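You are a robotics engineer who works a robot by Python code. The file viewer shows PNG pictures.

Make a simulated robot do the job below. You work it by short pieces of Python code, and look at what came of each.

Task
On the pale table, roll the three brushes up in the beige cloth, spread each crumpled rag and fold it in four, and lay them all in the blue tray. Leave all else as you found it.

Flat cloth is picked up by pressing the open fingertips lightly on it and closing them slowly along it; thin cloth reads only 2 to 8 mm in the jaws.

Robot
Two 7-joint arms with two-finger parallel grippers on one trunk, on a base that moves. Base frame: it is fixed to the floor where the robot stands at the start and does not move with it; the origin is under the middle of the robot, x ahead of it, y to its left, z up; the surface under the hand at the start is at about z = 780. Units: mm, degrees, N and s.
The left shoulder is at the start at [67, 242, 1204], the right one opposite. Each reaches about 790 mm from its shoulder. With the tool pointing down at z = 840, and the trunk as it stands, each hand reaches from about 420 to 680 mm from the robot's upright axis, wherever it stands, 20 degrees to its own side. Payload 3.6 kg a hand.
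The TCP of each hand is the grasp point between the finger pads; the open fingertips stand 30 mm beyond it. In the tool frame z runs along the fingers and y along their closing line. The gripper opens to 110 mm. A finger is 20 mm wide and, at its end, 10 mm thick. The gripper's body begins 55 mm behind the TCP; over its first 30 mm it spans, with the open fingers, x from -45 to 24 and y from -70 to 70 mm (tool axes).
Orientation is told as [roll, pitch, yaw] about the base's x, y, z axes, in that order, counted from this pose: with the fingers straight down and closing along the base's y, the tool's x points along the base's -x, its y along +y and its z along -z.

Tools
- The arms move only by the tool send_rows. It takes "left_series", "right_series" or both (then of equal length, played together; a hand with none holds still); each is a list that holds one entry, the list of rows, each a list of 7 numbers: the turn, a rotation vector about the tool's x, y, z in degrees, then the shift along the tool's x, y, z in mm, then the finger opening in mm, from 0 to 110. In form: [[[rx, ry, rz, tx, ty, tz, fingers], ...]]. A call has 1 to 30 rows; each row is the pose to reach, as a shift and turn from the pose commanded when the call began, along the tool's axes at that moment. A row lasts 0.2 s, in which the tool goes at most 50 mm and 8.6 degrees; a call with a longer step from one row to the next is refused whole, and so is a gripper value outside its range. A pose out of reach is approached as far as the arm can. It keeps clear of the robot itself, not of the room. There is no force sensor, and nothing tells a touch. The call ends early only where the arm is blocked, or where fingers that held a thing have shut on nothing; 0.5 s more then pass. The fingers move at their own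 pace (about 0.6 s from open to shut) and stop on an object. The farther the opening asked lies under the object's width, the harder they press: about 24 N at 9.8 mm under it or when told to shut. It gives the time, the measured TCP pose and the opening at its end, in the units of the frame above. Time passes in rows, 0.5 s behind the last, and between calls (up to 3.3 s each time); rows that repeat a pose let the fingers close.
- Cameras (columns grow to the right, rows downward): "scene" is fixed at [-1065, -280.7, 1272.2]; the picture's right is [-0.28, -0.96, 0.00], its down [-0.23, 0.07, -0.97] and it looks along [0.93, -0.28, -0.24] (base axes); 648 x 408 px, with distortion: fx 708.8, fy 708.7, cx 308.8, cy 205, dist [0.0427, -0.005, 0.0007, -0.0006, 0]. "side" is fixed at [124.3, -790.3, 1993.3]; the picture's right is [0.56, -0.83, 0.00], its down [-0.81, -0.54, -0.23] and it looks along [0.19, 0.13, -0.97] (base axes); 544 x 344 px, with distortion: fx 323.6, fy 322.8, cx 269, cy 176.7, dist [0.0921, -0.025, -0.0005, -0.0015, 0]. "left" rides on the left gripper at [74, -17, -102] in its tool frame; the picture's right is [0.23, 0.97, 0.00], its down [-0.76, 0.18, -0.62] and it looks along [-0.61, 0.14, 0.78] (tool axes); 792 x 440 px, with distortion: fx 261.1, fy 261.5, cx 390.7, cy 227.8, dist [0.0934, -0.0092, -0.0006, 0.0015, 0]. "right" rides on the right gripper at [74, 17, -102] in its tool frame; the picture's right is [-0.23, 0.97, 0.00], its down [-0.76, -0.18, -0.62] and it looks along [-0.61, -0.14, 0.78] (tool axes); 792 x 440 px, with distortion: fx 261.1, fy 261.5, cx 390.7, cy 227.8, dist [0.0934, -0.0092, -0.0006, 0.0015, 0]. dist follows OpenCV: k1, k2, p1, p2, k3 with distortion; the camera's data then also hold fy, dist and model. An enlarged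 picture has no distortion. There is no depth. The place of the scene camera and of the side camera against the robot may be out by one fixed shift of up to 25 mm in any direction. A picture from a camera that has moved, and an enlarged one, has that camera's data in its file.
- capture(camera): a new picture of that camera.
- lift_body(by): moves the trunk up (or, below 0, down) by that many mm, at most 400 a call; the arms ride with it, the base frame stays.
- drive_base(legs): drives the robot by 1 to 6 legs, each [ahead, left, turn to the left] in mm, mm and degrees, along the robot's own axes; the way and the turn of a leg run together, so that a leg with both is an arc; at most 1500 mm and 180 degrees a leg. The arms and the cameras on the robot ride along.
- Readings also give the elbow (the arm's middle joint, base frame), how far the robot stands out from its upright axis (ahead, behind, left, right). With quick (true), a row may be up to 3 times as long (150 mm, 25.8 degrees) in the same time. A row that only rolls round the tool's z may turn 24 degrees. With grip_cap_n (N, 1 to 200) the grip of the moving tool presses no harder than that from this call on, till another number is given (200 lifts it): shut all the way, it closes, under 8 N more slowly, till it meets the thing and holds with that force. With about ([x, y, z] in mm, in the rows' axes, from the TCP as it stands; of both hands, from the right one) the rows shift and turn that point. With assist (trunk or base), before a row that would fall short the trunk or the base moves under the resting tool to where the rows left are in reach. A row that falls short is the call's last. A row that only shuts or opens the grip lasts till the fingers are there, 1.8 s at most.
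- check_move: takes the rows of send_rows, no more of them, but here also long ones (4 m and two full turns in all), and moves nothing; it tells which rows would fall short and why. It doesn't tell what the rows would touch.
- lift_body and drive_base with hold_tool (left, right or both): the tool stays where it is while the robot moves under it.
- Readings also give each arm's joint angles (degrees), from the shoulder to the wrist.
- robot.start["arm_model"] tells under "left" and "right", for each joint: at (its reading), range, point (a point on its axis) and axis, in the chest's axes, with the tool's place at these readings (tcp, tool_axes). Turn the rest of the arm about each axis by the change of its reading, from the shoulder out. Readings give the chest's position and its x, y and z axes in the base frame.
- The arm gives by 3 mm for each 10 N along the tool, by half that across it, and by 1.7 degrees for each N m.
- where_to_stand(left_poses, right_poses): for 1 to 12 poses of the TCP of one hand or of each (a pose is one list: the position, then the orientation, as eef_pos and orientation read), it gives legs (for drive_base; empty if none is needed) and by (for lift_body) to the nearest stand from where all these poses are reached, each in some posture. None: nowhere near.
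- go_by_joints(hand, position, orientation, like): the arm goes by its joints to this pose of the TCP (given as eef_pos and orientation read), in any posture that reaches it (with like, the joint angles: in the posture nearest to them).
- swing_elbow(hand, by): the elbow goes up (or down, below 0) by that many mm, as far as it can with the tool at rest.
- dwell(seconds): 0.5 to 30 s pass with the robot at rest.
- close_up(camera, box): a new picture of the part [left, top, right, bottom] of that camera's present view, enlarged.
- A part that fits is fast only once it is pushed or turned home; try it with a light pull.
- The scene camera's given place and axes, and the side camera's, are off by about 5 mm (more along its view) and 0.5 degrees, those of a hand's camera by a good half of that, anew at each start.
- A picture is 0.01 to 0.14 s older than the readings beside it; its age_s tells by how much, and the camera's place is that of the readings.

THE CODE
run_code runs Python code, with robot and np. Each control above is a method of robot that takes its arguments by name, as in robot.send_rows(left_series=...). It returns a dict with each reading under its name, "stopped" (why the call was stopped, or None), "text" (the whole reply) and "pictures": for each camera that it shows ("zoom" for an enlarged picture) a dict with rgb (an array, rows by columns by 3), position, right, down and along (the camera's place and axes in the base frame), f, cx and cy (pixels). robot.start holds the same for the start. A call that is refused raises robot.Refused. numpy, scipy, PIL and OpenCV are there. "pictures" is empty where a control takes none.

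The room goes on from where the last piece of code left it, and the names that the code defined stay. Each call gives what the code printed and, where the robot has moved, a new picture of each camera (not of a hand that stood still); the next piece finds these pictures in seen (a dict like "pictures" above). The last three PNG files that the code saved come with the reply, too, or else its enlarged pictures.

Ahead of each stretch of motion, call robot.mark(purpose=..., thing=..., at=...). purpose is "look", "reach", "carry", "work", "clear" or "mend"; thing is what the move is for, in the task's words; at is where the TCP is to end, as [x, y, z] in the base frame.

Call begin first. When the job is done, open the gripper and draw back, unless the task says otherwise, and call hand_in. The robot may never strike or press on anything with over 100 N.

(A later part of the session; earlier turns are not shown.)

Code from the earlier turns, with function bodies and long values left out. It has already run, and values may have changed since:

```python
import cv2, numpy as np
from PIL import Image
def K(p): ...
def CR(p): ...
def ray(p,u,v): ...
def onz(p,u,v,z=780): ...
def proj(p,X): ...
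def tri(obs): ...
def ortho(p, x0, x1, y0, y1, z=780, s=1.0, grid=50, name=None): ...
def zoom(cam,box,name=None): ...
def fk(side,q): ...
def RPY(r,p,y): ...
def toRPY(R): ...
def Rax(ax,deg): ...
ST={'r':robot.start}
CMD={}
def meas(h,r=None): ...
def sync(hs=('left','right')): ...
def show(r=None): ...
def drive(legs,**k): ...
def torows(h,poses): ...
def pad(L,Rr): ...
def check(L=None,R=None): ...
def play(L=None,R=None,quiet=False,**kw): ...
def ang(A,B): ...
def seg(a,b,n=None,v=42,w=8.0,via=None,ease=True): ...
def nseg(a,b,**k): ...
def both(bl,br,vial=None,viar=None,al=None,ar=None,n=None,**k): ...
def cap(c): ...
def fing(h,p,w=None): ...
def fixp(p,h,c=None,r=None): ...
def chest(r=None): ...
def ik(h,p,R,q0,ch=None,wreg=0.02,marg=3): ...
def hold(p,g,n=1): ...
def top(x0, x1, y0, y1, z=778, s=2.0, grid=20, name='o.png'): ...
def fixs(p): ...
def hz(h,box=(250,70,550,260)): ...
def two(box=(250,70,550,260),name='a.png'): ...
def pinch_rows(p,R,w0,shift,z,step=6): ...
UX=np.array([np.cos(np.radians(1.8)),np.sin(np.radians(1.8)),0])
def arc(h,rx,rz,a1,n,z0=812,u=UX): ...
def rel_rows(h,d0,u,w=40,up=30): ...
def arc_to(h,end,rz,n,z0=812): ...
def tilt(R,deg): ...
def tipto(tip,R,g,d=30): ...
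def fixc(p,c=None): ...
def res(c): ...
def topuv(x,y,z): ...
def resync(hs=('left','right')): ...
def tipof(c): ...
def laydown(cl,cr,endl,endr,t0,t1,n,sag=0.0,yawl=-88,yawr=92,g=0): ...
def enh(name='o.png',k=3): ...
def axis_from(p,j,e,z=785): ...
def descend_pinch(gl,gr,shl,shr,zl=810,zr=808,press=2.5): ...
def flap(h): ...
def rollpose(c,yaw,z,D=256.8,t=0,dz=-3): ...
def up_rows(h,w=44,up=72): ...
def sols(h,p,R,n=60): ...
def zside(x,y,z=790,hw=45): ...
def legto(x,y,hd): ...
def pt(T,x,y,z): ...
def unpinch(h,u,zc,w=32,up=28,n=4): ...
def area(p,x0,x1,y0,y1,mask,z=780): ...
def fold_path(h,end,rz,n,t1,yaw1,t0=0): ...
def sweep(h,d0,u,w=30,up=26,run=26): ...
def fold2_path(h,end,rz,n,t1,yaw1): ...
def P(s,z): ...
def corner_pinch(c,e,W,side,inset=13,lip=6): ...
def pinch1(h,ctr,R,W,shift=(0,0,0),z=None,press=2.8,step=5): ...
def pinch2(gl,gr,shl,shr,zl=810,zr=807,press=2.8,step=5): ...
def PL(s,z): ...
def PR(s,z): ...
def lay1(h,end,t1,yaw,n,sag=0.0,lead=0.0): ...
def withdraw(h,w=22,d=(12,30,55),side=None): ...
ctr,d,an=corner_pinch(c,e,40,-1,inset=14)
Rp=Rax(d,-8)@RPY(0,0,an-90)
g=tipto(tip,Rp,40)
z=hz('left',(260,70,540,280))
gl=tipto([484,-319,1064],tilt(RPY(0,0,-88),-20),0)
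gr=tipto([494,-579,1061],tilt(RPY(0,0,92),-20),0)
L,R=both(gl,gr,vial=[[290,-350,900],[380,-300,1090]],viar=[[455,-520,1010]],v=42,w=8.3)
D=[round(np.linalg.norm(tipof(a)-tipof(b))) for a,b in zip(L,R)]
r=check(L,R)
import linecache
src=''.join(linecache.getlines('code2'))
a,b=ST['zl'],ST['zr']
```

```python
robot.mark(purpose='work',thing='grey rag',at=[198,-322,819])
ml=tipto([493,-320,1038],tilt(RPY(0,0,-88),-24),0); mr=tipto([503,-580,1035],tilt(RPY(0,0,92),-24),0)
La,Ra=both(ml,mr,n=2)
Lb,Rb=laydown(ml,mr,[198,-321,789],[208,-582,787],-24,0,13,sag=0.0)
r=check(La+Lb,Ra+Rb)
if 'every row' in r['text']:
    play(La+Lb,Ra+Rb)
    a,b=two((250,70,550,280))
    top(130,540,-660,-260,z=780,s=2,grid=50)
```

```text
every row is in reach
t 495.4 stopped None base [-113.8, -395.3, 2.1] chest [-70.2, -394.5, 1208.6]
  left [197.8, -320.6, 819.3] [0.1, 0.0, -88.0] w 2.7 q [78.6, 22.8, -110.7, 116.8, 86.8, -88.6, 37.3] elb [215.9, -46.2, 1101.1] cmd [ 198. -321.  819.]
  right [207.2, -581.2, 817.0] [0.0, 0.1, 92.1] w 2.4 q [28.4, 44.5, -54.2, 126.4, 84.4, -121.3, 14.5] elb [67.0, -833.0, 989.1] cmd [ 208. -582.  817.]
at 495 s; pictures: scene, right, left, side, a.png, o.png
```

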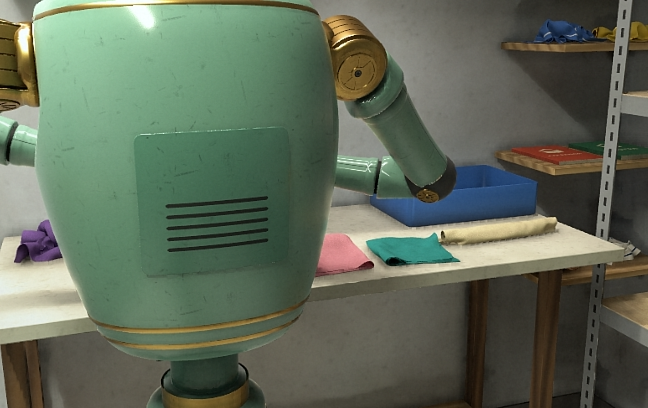

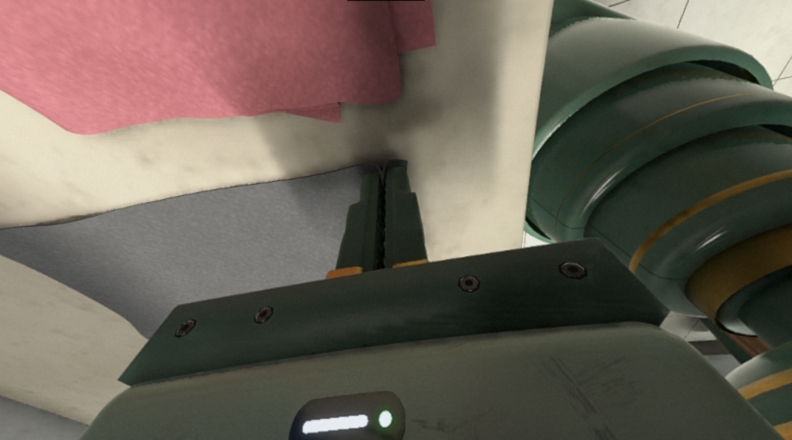

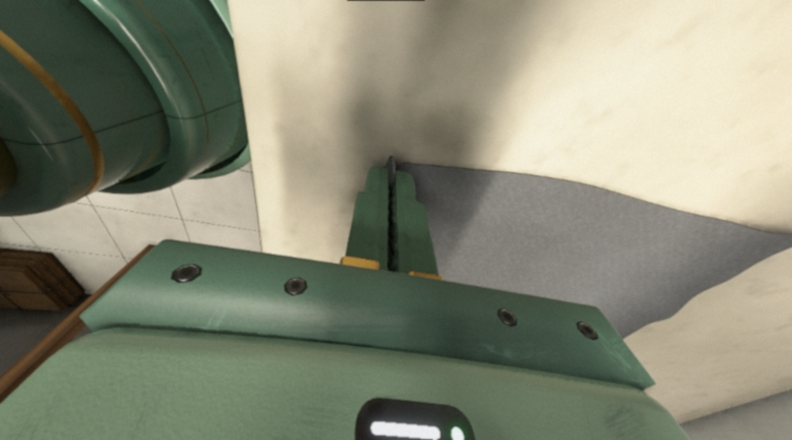

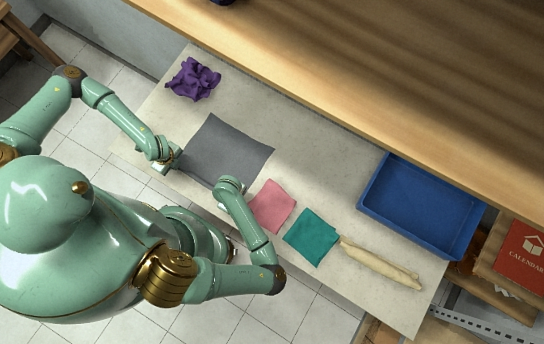

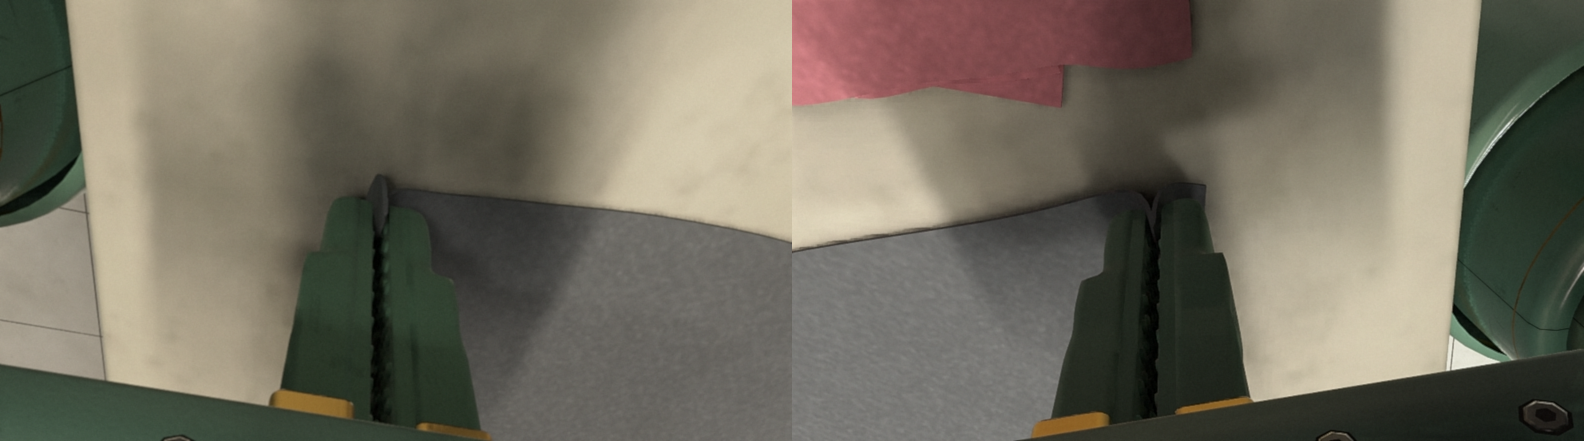

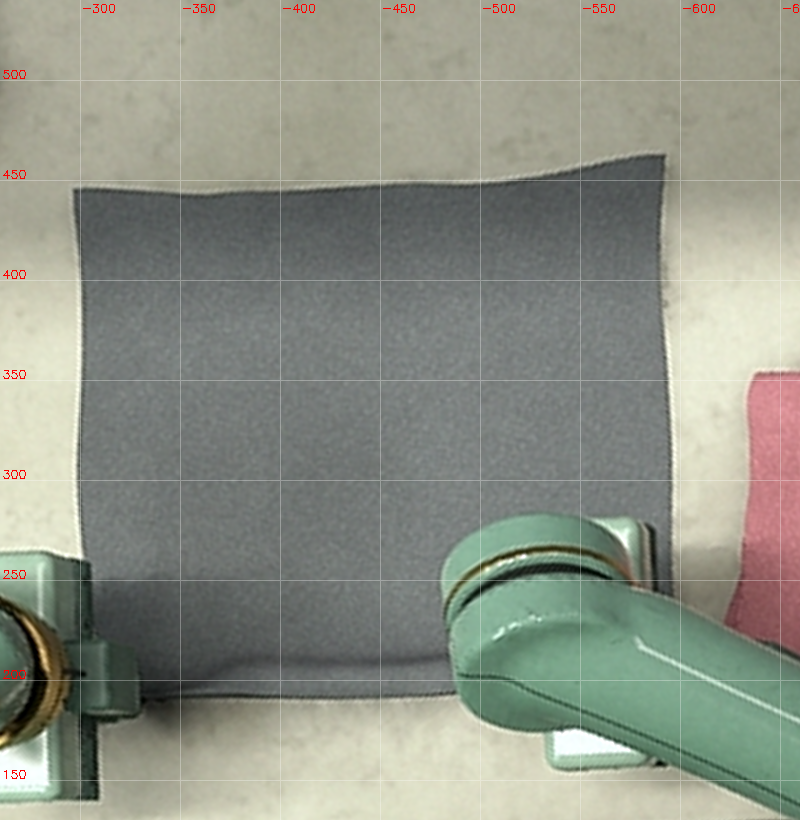

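```python
robot.mark(purpose='clear',thing='grey rag',at=[178,-321,842])
La=unpinch('left',-UX,813.5,w=42,n=5); Ra=unpinch('right',-UX,811.5,w=42,n=5)
play(La,Ra,quiet=True)
robot.mark(purpose='reach',thing='grey rag',at=[303,-315,838])
gl=[np.array([303,-315,840.]),RPY(0,0,-89),52]; gr=[np.array([314,-580,838.]),RPY(0,0,92),52]
Lb,Rb=both(gl,gr,vial=[[240,-318,860]],viar=[[250,-580,860]])
play(Lb,Rb)
a,b=two((180,60,620,300))
top(130,540,-660,-260,z=780,s=2,grid=50)
```

```text
t 499.0 stopped None base [-113.8, -395.3, 2.1] chest [-70.2, -394.4, 1208.9]
  left [302.8, -314.0, 840.0] [-0.2, -0.1, -89.0] w 53.2 q [82.3, 22.1, -104.1, 99.0, 98.0, -87.0, 15.5] elb [224.0, -50.9, 1122.0] cmd [ 303. -315.  840.]
  right [313.5, -578.6, 838.4] [0.2, 0.3, 92.2] w 53.2 q [40.9, 36.2, -50.2, 107.6, 92.8, -125.6, 5.6] elb [125.9, -795.0, 995.9] cmd [ 314. -580.  838.]
at 499 s; pictures: scene, right, left, side, a.png, o.png
```

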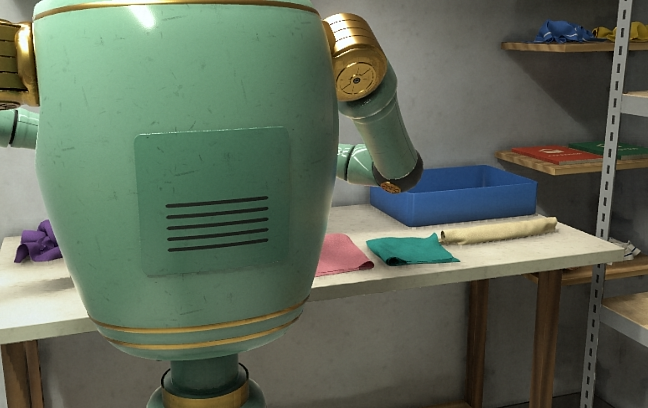

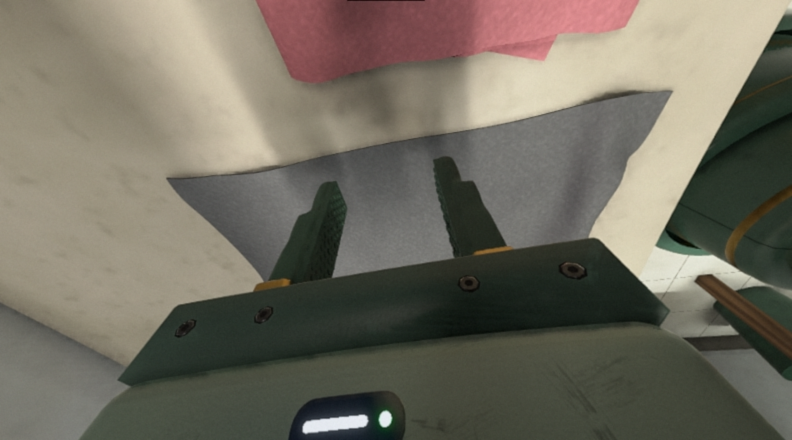

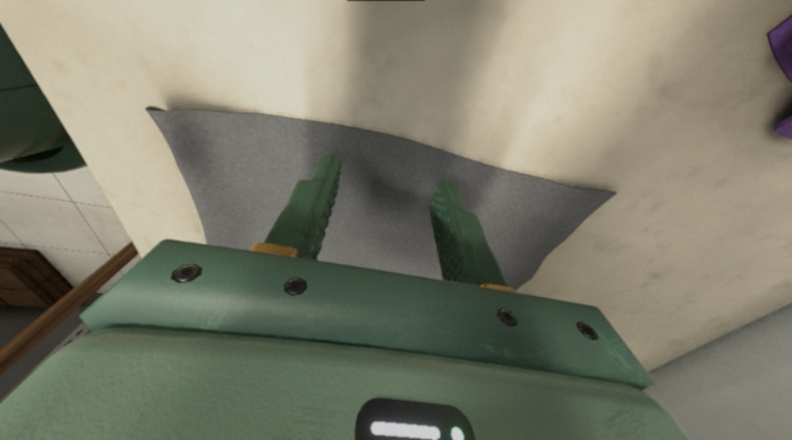

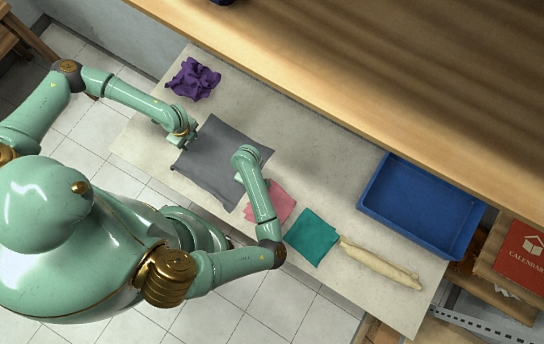

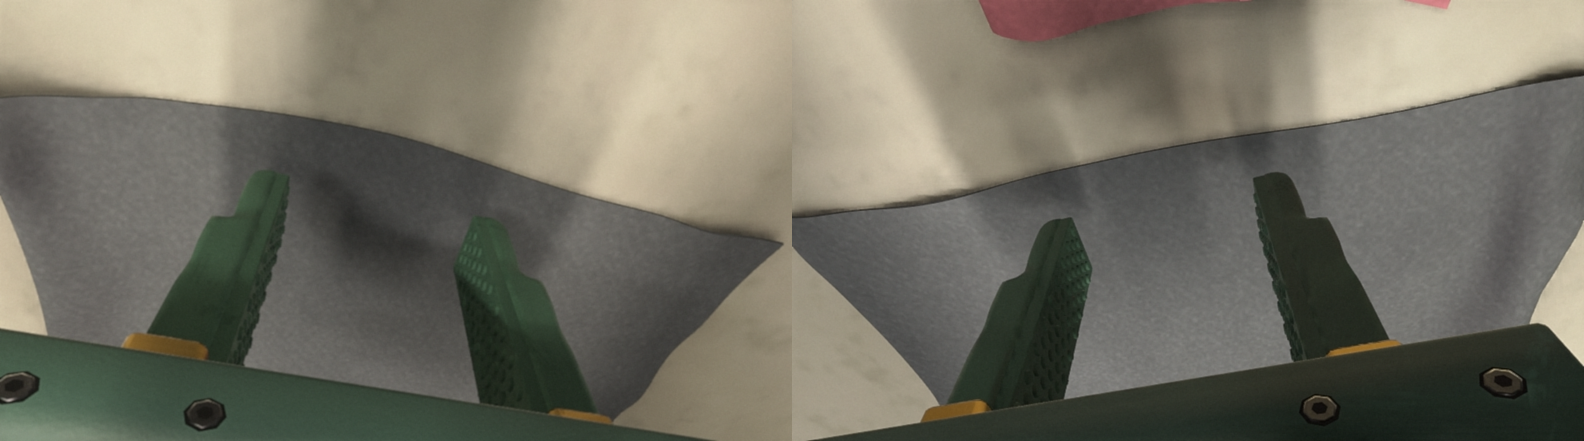

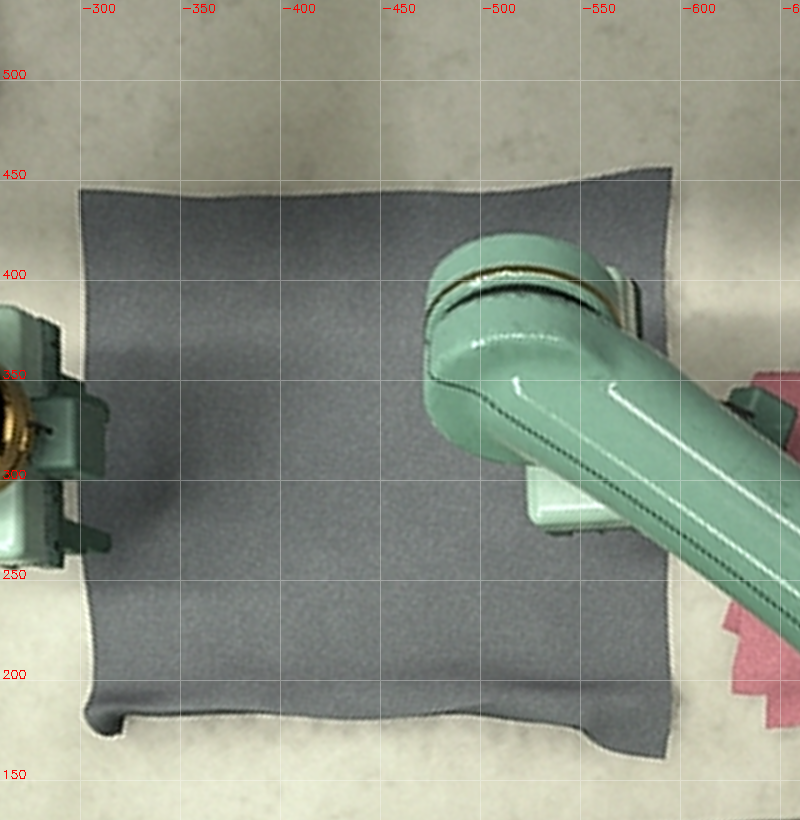

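```python
a,b=ST['zl'],ST['zr']
fl=onz(a,783,243,780); ml_=onz(a,380,132,780); mr_=onz(b,1170-792,148,780)
rr=fixp(cap('right'),'right'); fr=onz(rr,167,179,781); nr=onz(rr,672,91,781)
print(fl,ml_,fr,nr,mr_)
xl=fl[0]-146; xr=(fr[0]+nr[0])/2; print(xl,xr)
robot.mark(purpose='reach',thing='grey rag',at=[float(xl),float(ml_[1]-14),811])
pinch2([np.array([xl,ml_[1]-14,0.]),RPY(0,0,-89),52],[np.array([xr,mr_[1]+14,0.]),RPY(0,0,91),52],[14,0,0],[14,0,0],zr=808,step=6)
a,b=two((250,70,550,280))
top(130,540,-660,-260,z=780,s=2,grid=50)
```

```text
[ 457.0655816  -299.39357339  780.        ] [ 300.08429738 -296.21164044  780.        ] [ 455.48327228 -594.01594518  781.        ] [ 162.98222631 -588.13938122  781.        ] [ 310.48827927 -592.22368414  780.        ]
311.06558159689223 309.23274929380295
left touch 813.1
right touch 811.1
t 502.3 stopped None base [-113.8, -395.3, 2.1] chest [-71.1, -394.5, 1208.3]
  left [323.6, -309.9, 813.5] [0.1, -0.3, -89.1] w 8.4 q [79.0, 20.8, -103.3, 91.4, 95.7, -84.2, 8.9] elb [221.0, -58.0, 1103.9] cmd [ 325.1 -310.2  810.3]
  right [322.1, -577.3, 811.2] [-0.1, -0.1, 91.2] w 2.7 q [38.1, 33.4, -48.4, 102.4, 86.2, -121.1, -0.2] elb [119.0, -782.9, 980.8] cmd [ 323.2 -578.2  808.3]
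at 503 s; pictures: scene, right, left, side, a.png, o.png
```

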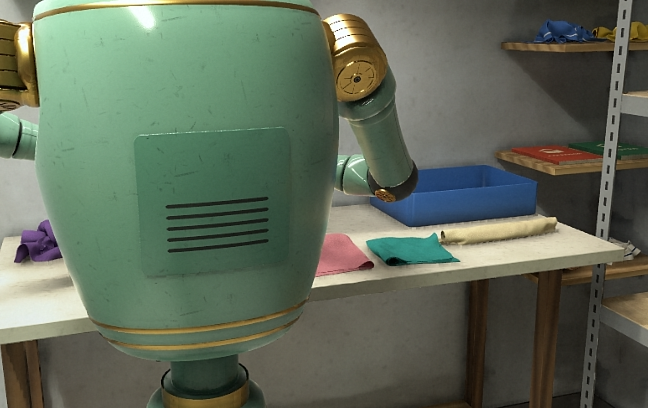

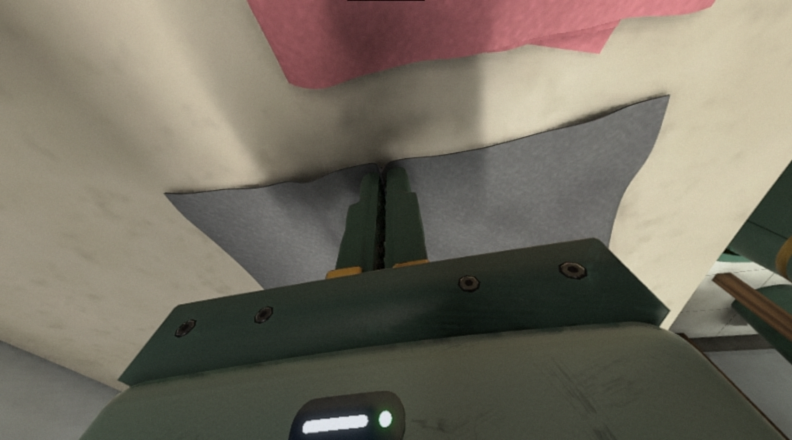

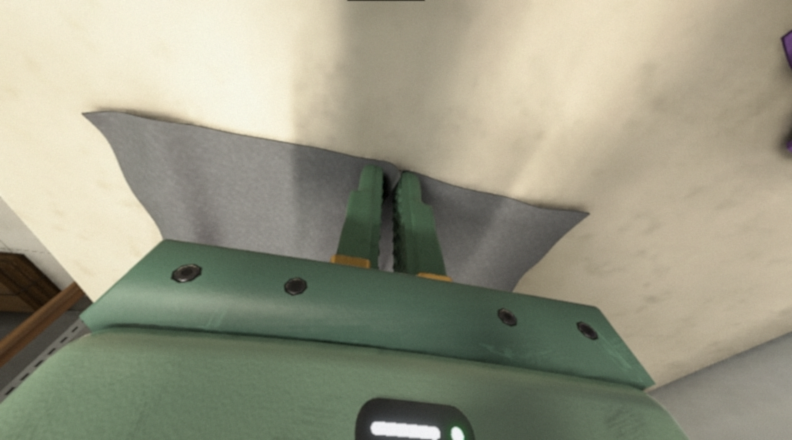

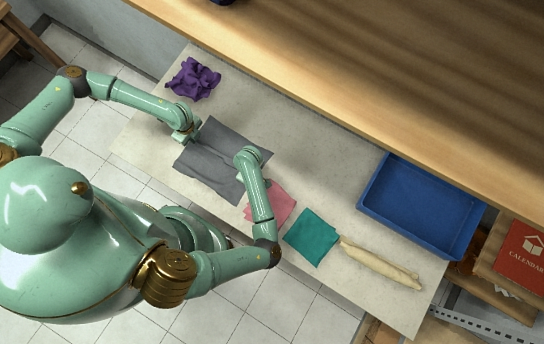

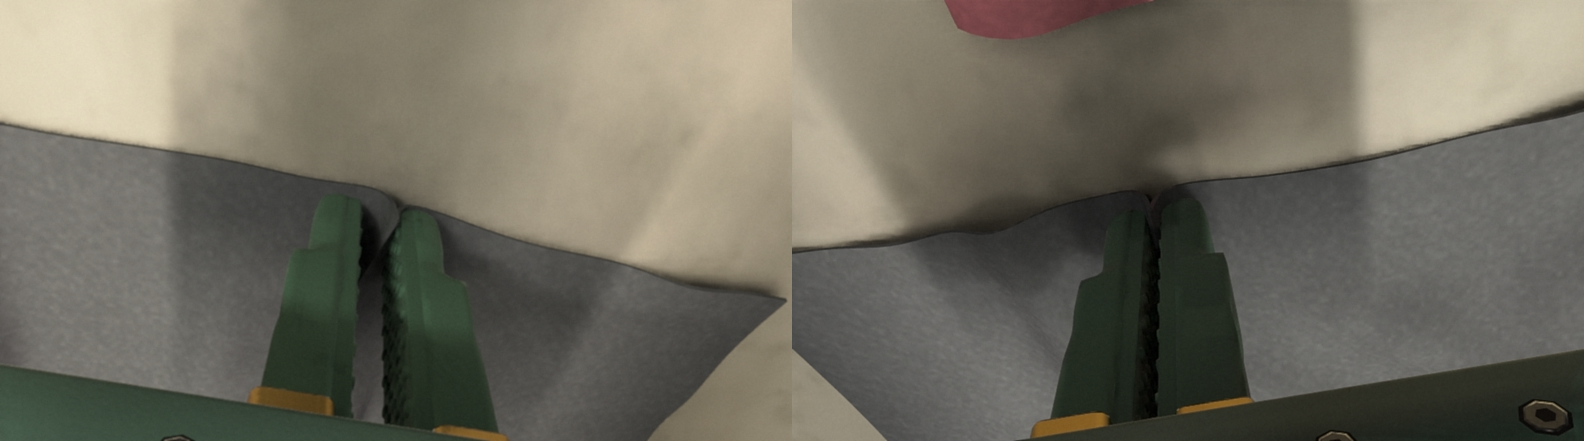

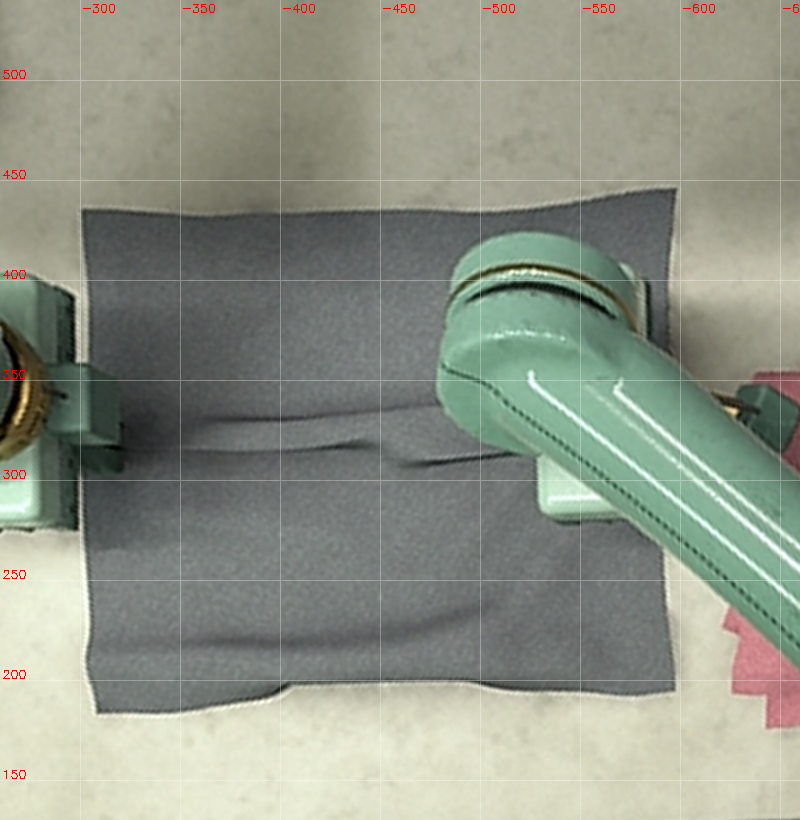

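```python
ll=fixp(cap('left'),'left'); rr=fixp(cap('right'),'right')
print(onz(ll,82,113,781),onz(ll,590,213,781),meas('left')[0])
print(onz(rr,669,95,781),onz(rr,164,193,781),meas('right')[0])
p=zside(320,-320,hw=30); ortho(p,270,370,-380,-270,z=783,s=6,grid=10,name='o.png')
```

```text
[ 184.77766734 -310.70878122  781.        ] [ 445.99681248 -301.22695599  781.        ] [ 323.6 -309.9  813.5]
[ 195.8401281  -593.64498591  781.        ] [ 444.53098698 -596.80555426  781.        ] [ 322.1 -577.3  811.2]
at 503 s; pictures: o.png
```

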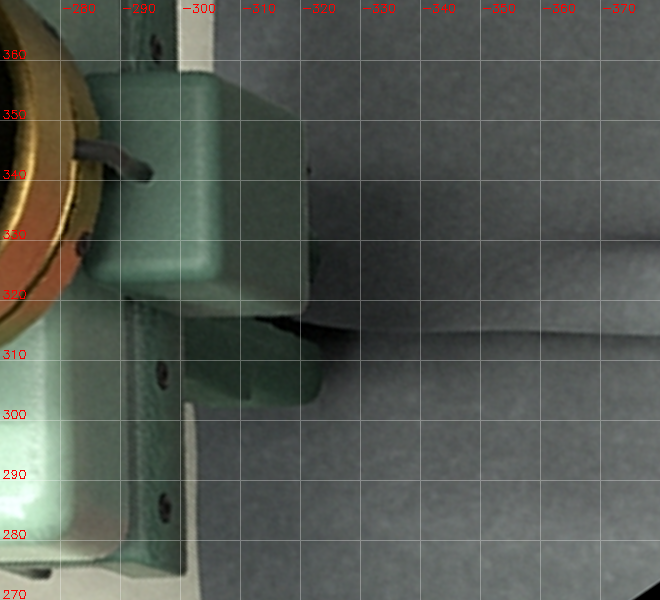

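```python
robot.mark(purpose='work',thing='grey rag',at=[245,-312,822])
ml=tipto([398,-311,932],tilt(RPY(0,0,-89),-8),0); mr=tipto([402,-577,930],tilt(RPY(0,0,91),-8),0)
La,Ra=both(ml,mr,vial=[[335,-310,920]],viar=[[335,-577,918]],v=34)
Lb,Rb=laydown(ml,mr,[256,-311,797],[260,-577,795],-8,-35,9,sag=0.0,yawl=-89,yawr=91)
sv={h:CMD[h] for h in CMD}; CMD['left'],CMD['right']=Lb[-1],Rb[-1]
WL=withdraw('left',d=(12,28,45),side=[-6,0,0]); WR=withdraw('right',d=(12,28,45),side=[-6,0,0]); CMD.update(sv)
r=check(La+Lb+WL,Ra+Rb+WR)
if 'every row' in r['text']:
    play(La,Ra)
    a,b=two((200,20,600,280))
```

```text
left hand would fall short: row 21 (row 21: the arm would meet the robot's body; short by 9.0 mm and 0.0 degrees; the last pose is in reach with the trunk moved by 50.0 mm; with assist the robot looks for a place from which the rows are in reach)
at 503 s; pictures: scene, side
```

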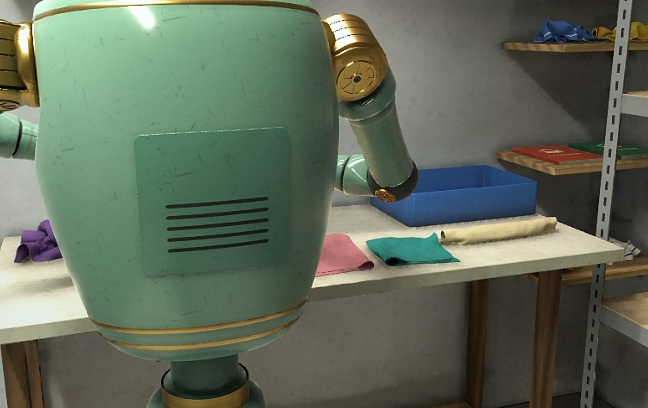

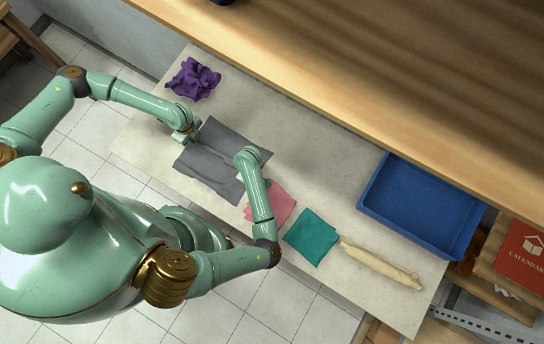

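```python
ml=tipto([414,-311,932],tilt(RPY(0,0,-89),-8),0); mr=tipto([418,-577,930],tilt(RPY(0,0,91),-8),0)
La,Ra=both(ml,mr,vial=[[340,-310,920]],viar=[[340,-577,918]],v=34)
Lb,Rb=laydown(ml,mr,[273,-311,797],[277,-577,795],-8,-35,9,sag=0.0,yawl=-89,yawr=91)
sv={h:CMD[h] for h in CMD}; CMD['left'],CMD['right']=Lb[-1],Rb[-1]
WL=withdraw('left',d=(12,28,45),side=[-6,0,0]); WR=withdraw('right',d=(12,28,45),side=[-6,0,0]); CMD.update(sv)
r=check(La+Lb+WL,Ra+Rb+WR)
if 'every row' in r['text']:
    play(La,Ra)
    a,b=two((200,20,600,280))
```

```text
every row is in reach
t 504.4 stopped None base [-113.8, -395.3, 2.1] chest [-69.7, -394.4, 1207.9]
  left [409.7, -310.4, 961.3] [8.0, 0.0, -89.1] w 2.4 q [95.0, 20.0, -96.7, 87.8, 109.1, -94.9, 6.8] elb [240.1, -62.0, 1188.9] cmd [ 409.8 -311.1  961.7]
  right [414.5, -575.7, 960.0] [-7.7, 0.0, 91.2] w 2.7 q [61.0, 32.0, -48.6, 98.1, 104.8, -134.9, 8.4] elb [197.0, -773.8, 1057.0] cmd [ 413.8 -577.1  959.7]
at 505 s; pictures: scene, right, left, side, a.png
```

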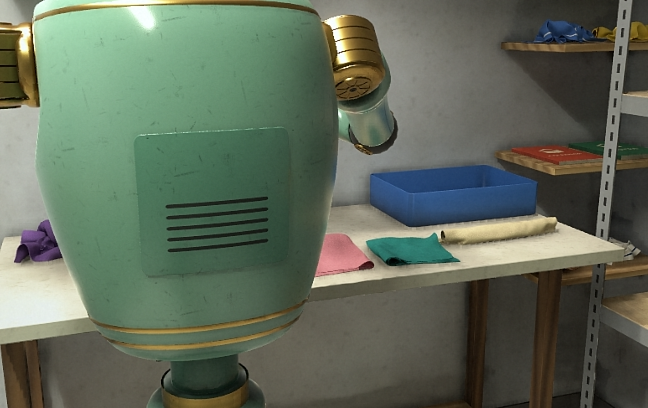

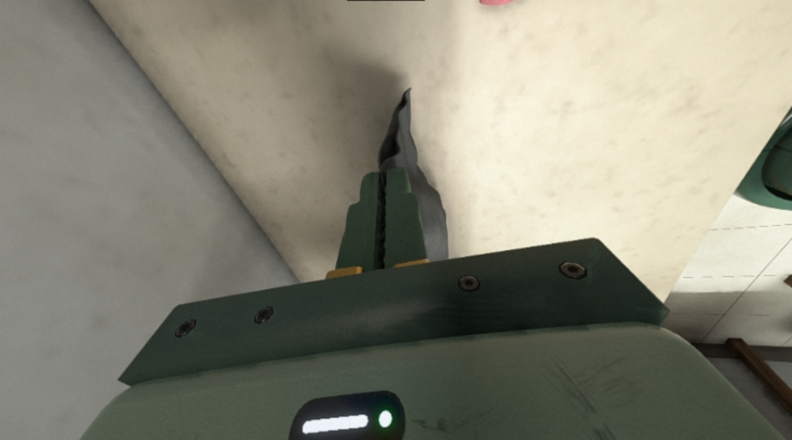

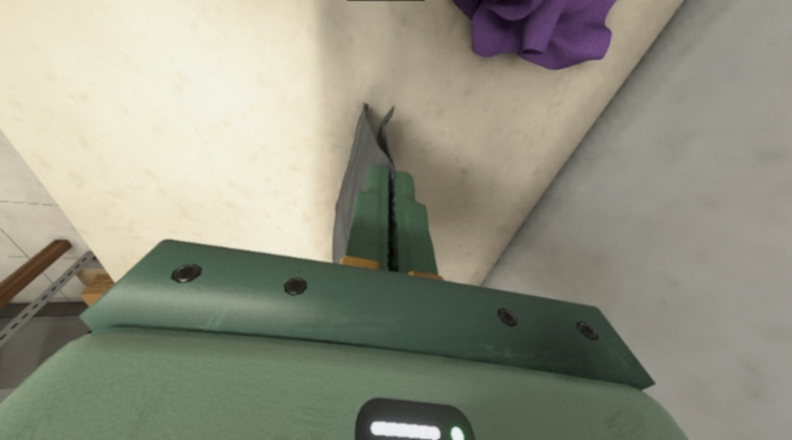

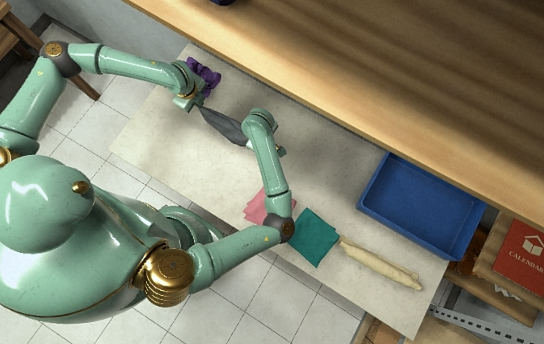

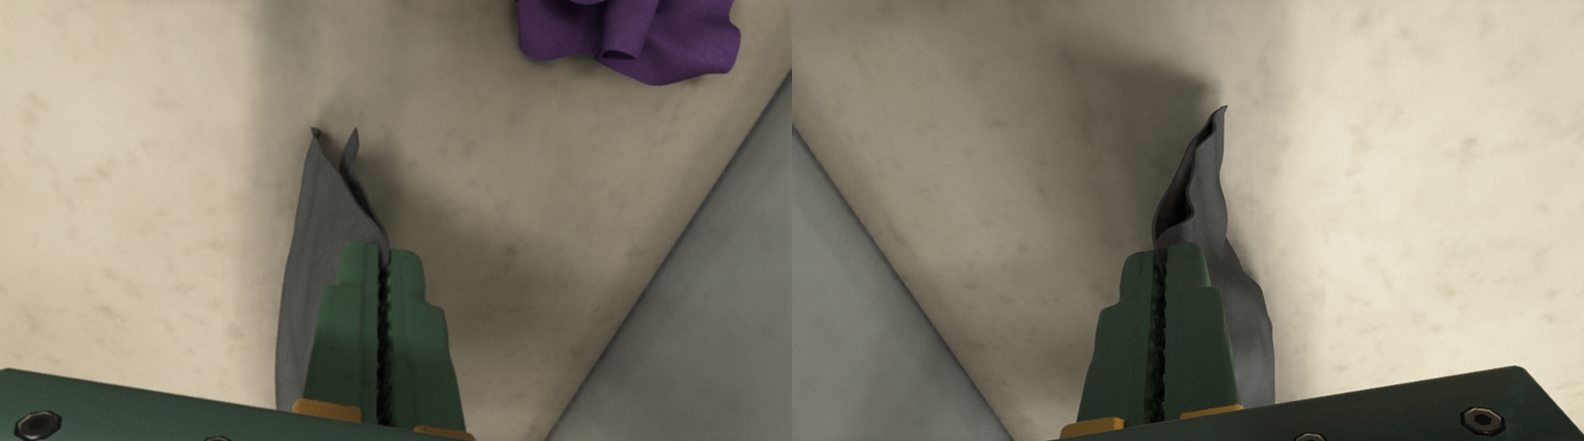

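```python
play(Lb,Rb,quiet=True)
robot.mark(purpose='clear',thing='grey rag',at=[224,-312,858])
play(WL,WR)
a,b=two((250,50,550,280))
top(170,460,-660,-260,z=785,s=2,grid=50)
```

```text
t 515.2 stopped None base [-113.8, -395.3, 2.1] chest [-70.4, -394.7, 1208.8]
  left [223.9, -311.5, 858.3] [35.1, 0.5, -88.9] w 22.4 q [75.2, 22.0, -115.3, 130.2, 60.8, -118.5, 66.4] elb [208.8, -49.9, 1082.0] cmd [ 224.  -312.4  858.4]
  right [227.9, -578.1, 856.1] [-34.9, -0.6, 91.1] w 21.6 q [13.4, 47.2, -52.8, 140.7, 33.6, -105.6, 10.3] elb [7.2, -847.0, 980.9] cmd [ 228.  -578.4  856.4]
at 515 s; pictures: scene, right, left, side, a.png, o.png
```

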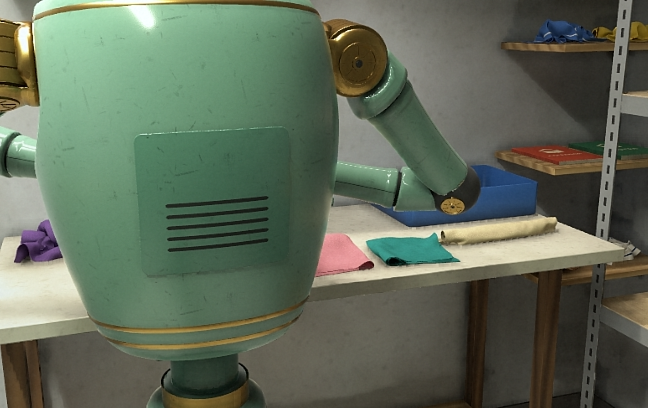

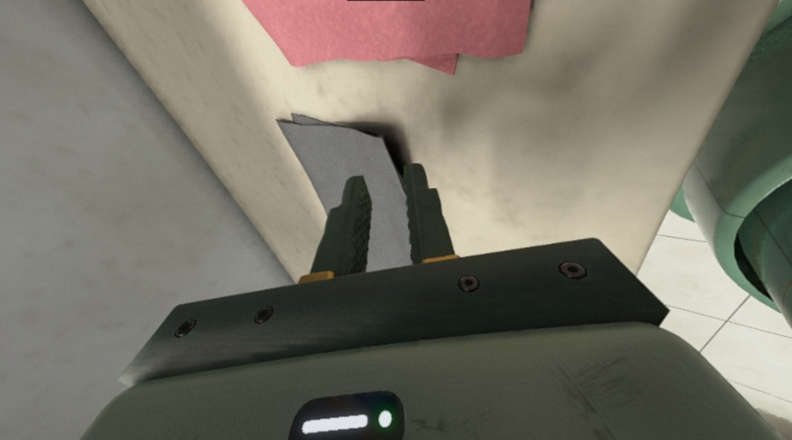

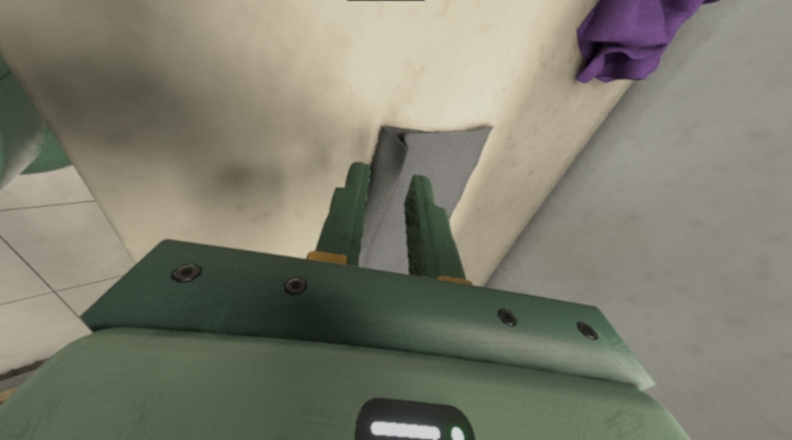

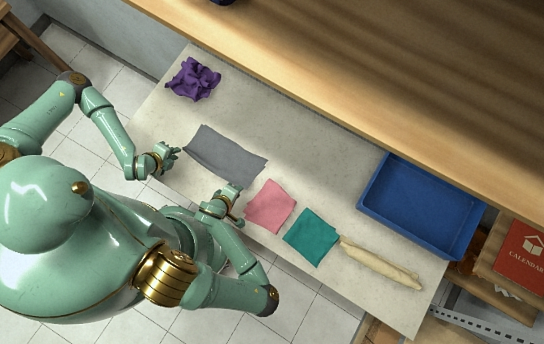

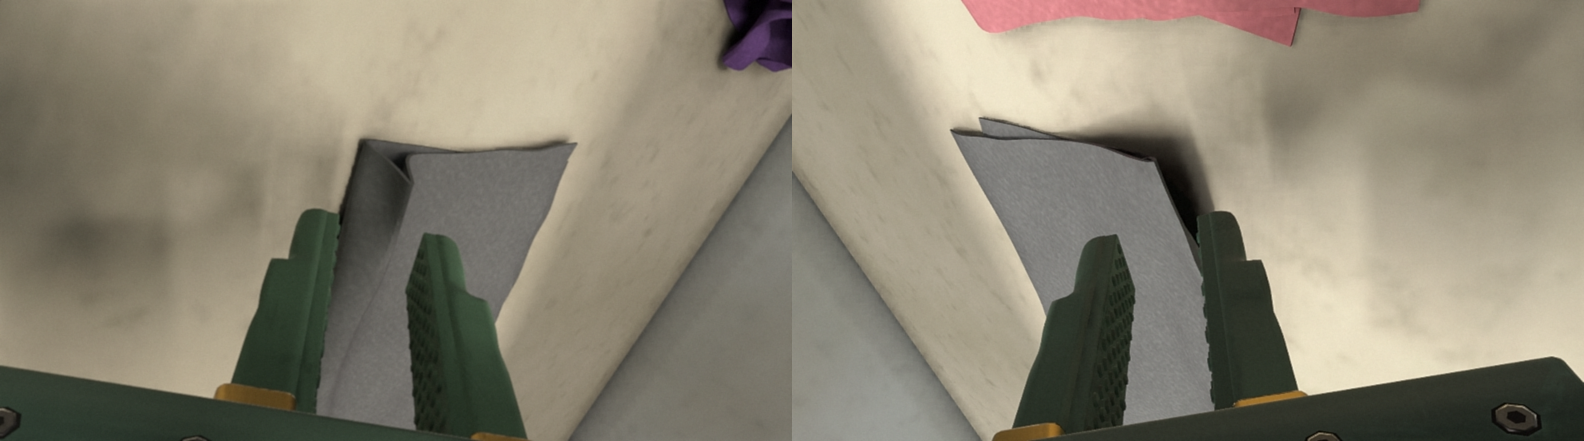

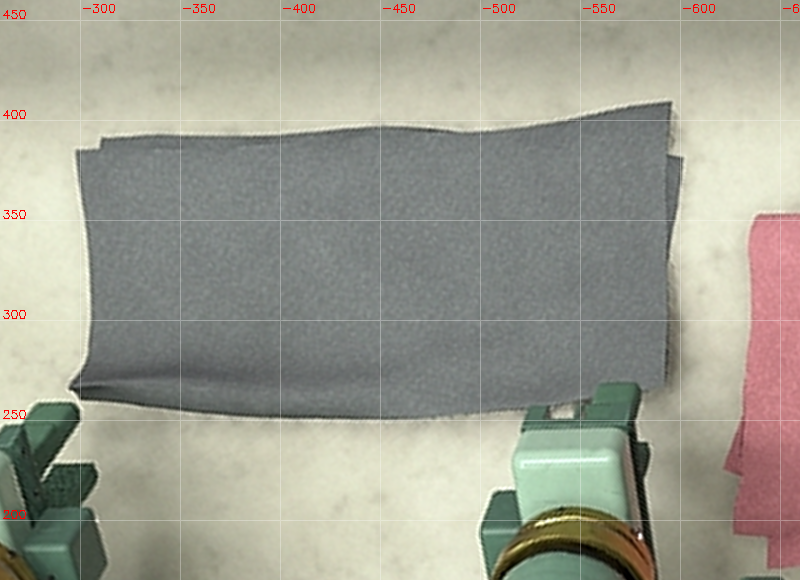

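```python
robot.mark(purpose='reach',thing='grey rag',at=[323,-448,842])
gl=[np.array([330,-130,930.]),RPY(0,0,-88),40]; gr=[np.array([323,-447,842.]),RPY(0,0,1.5),70]
L,R=both(gl,gr,vial=[[250,-260,915]],viar=[[270,-540,890]],w=8.2)
r=check(L,R)
if 'every row' in r['text']:
    play(L,R)
    z=fixp(cap('right'),'right'); ST['z']=z
    ortho(z,200,460,-640,-260,z=783,s=2,grid=50,name='a.png')
```

```text
right hand would fall short: row 10, 11, 12, 13 (row 10: the arm would meet the robot's body; short by 11.0 mm and 6.0 degrees; another posture of the arm reaches the last pose; with assist the robot looks for a place from which the rows are in reach)
at 515 s; pictures: scene, side
```

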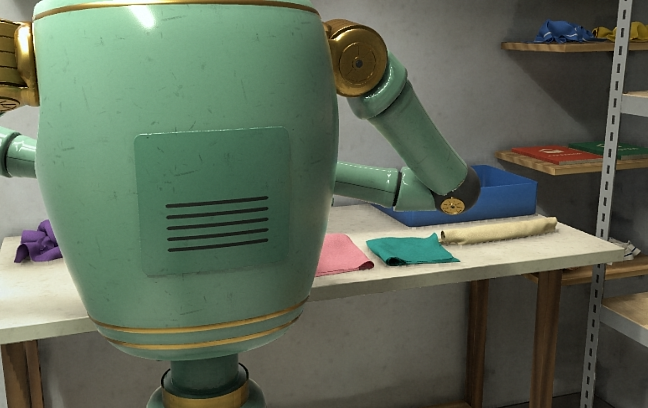

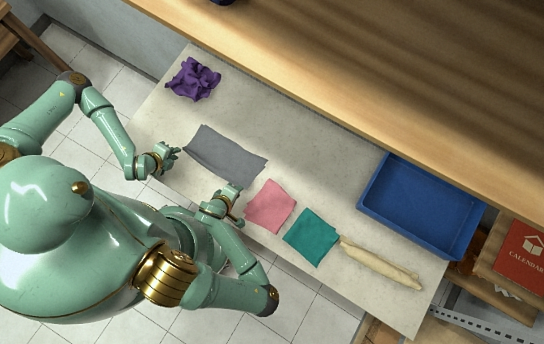

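```python
gr=[np.array([323,-447,842.]),RPY(0,0,181.5),70]
L,R=both(gl,gr,vial=[[250,-260,915]],viar=[[270,-540,890]],w=8.2)
sv=CMD['right']; g1=[np.array([300,-452,945.]),RPY(0,0,181.5),0]; CMD['right']=g1
F=lay1('right',[285,-572,803],38,(180,1.5),9); CMD['right']=sv
r=check(L,R+[[gr[0]-[0,0,30],gr[1],70],g1]+F)
if 'every row' in r['text']:
    play(L,R)
    z=fixp(cap('right'),'right'); ST['z']=z
    ortho(z,200,460,-640,-260,z=783,s=2,grid=50,name='a.png')
```

```text
every row is in reach
t 518.7 stopped None base [-113.8, -395.3, 2.1] chest [-70.3, -394.4, 1208.6]
  left [329.1, -129.0, 929.7] [0.1, 0.0, -88.0] w 40.5 q [93.5, 52.3, -101.0, 108.5, 110.6, -92.4, -5.3] elb [144.0, 85.0, 1186.1] cmd [ 330. -130.  930.]
  right [322.8, -446.1, 841.9] [0.0, 0.1, -178.3] w 70.7 q [53.9, 18.8, -66.2, 95.9, 92.2, -122.8, -72.2] elb [189.0, -701.9, 1006.1] cmd [ 323. -447.  842.]
at 519 s; pictures: scene, right, left, side, a.png
```

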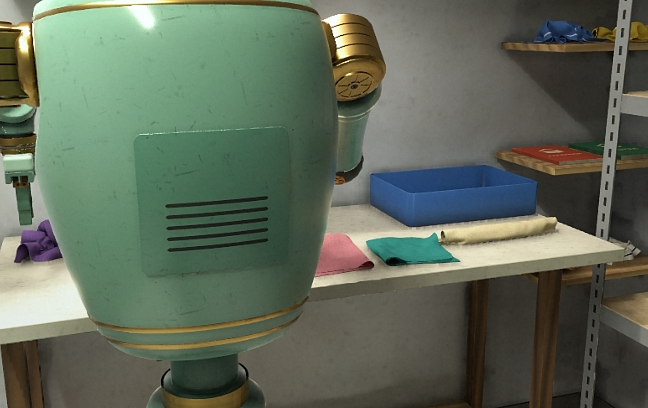

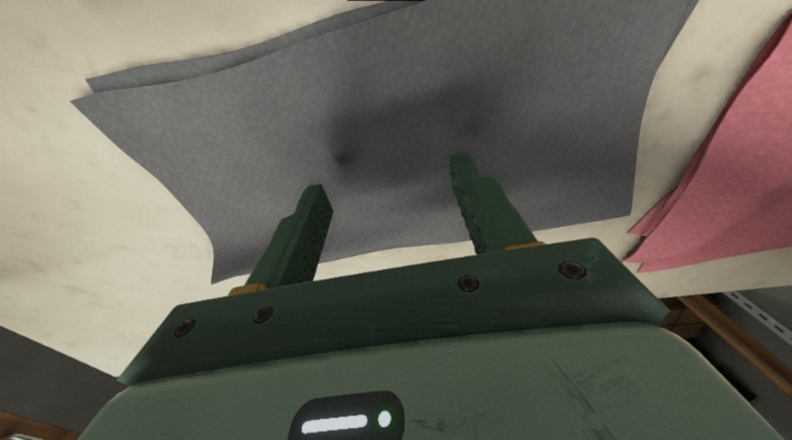

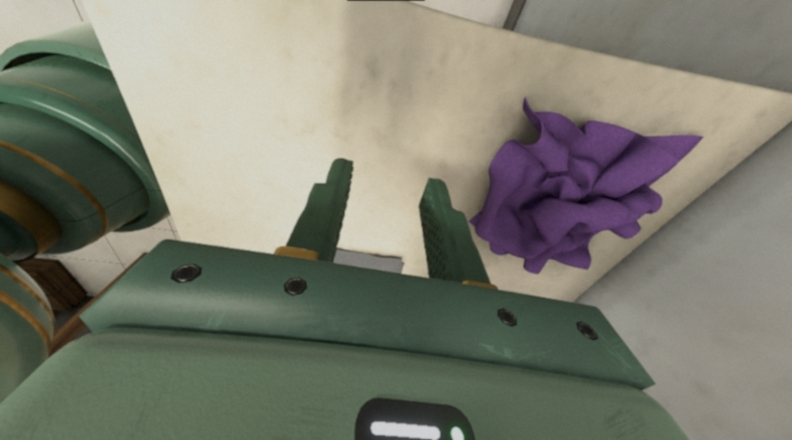

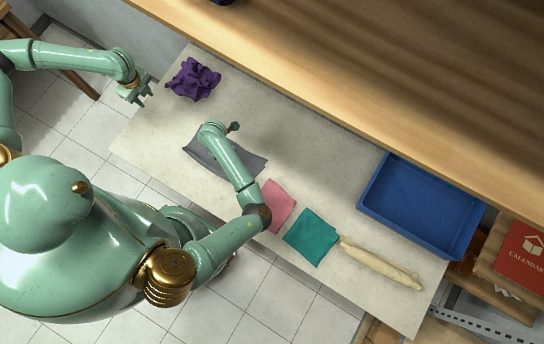

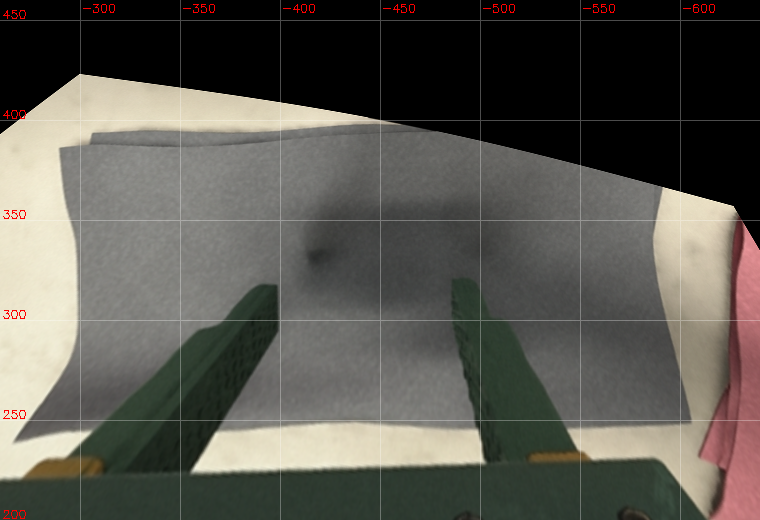

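```python
robot.mark(purpose='work',thing='grey rag',at=[322,-444,812])
pinch1('right',[322,-444],RPY(0,0,181.5),70,z=810,step=7)
z=hz('right',(120,0,660,330)); Image.fromarray(z['rgb']).save('a.png')
if ST['r']['right_grip_width']>2.5:
    robot.mark(purpose='work',thing='grey rag',at=[305,-450,945])
    g=[np.array([305,-450,945.]),RPY(0,0,181.5),0]
    play(None,seg(CMD['right'],g,via=[[322,-444,880]],v=30))
    z=hz('right',(200,0,600,280)); Image.fromarray(z['rgb']).save('b.png'); ST['z']=z
    zl=hz('left',(280,130,500,290))
```

```text
right touch 812.0 cmd 810
t 533.7 stopped None base [-113.8, -395.3, 2.1] chest [-70.7, -394.3, 1208.6]
  left [328.6, -129.0, 929.7] [0.1, 0.0, -88.0] w 40.5 q [93.4, 52.3, -101.0, 108.5, 110.6, -92.4, -5.3] elb [144.0, 85.0, 1186.1] cmd [ 330. -130.  930.]
  right [322.5, -442.2, 811.8] [0.0, -0.1, -178.4] w 8.9 q [51.1, 17.2, -66.4, 91.6, 86.2, -118.0, -77.2] elb [180.0, -694.0, 993.1] cmd [ 322.  -444.   809.2]
t 535.4 stopped None base [-113.8, -395.3, 2.1] chest [-70.0, -394.3, 1208.2]
  left [329.0, -129.1, 929.6] [0.1, 0.0, -88.0] w 40.5 q [93.5, 52.3, -101.0, 108.6, 110.6, -92.4, -5.3] elb [144.0, 85.0, 1186.1] cmd [ 330. -130.  930.]
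  right [304.9, -449.8, 945.2] [0.1, -0.2, -178.4] w 3.8 q [69.1, 22.9, -70.2, 108.1, 116.0, -132.5, -53.1] elb [229.0, -721.8, 1074.0] cmd [ 305. -450.  945.]
at 536 s; pictures: scene, right, side, a.png, b.png
```

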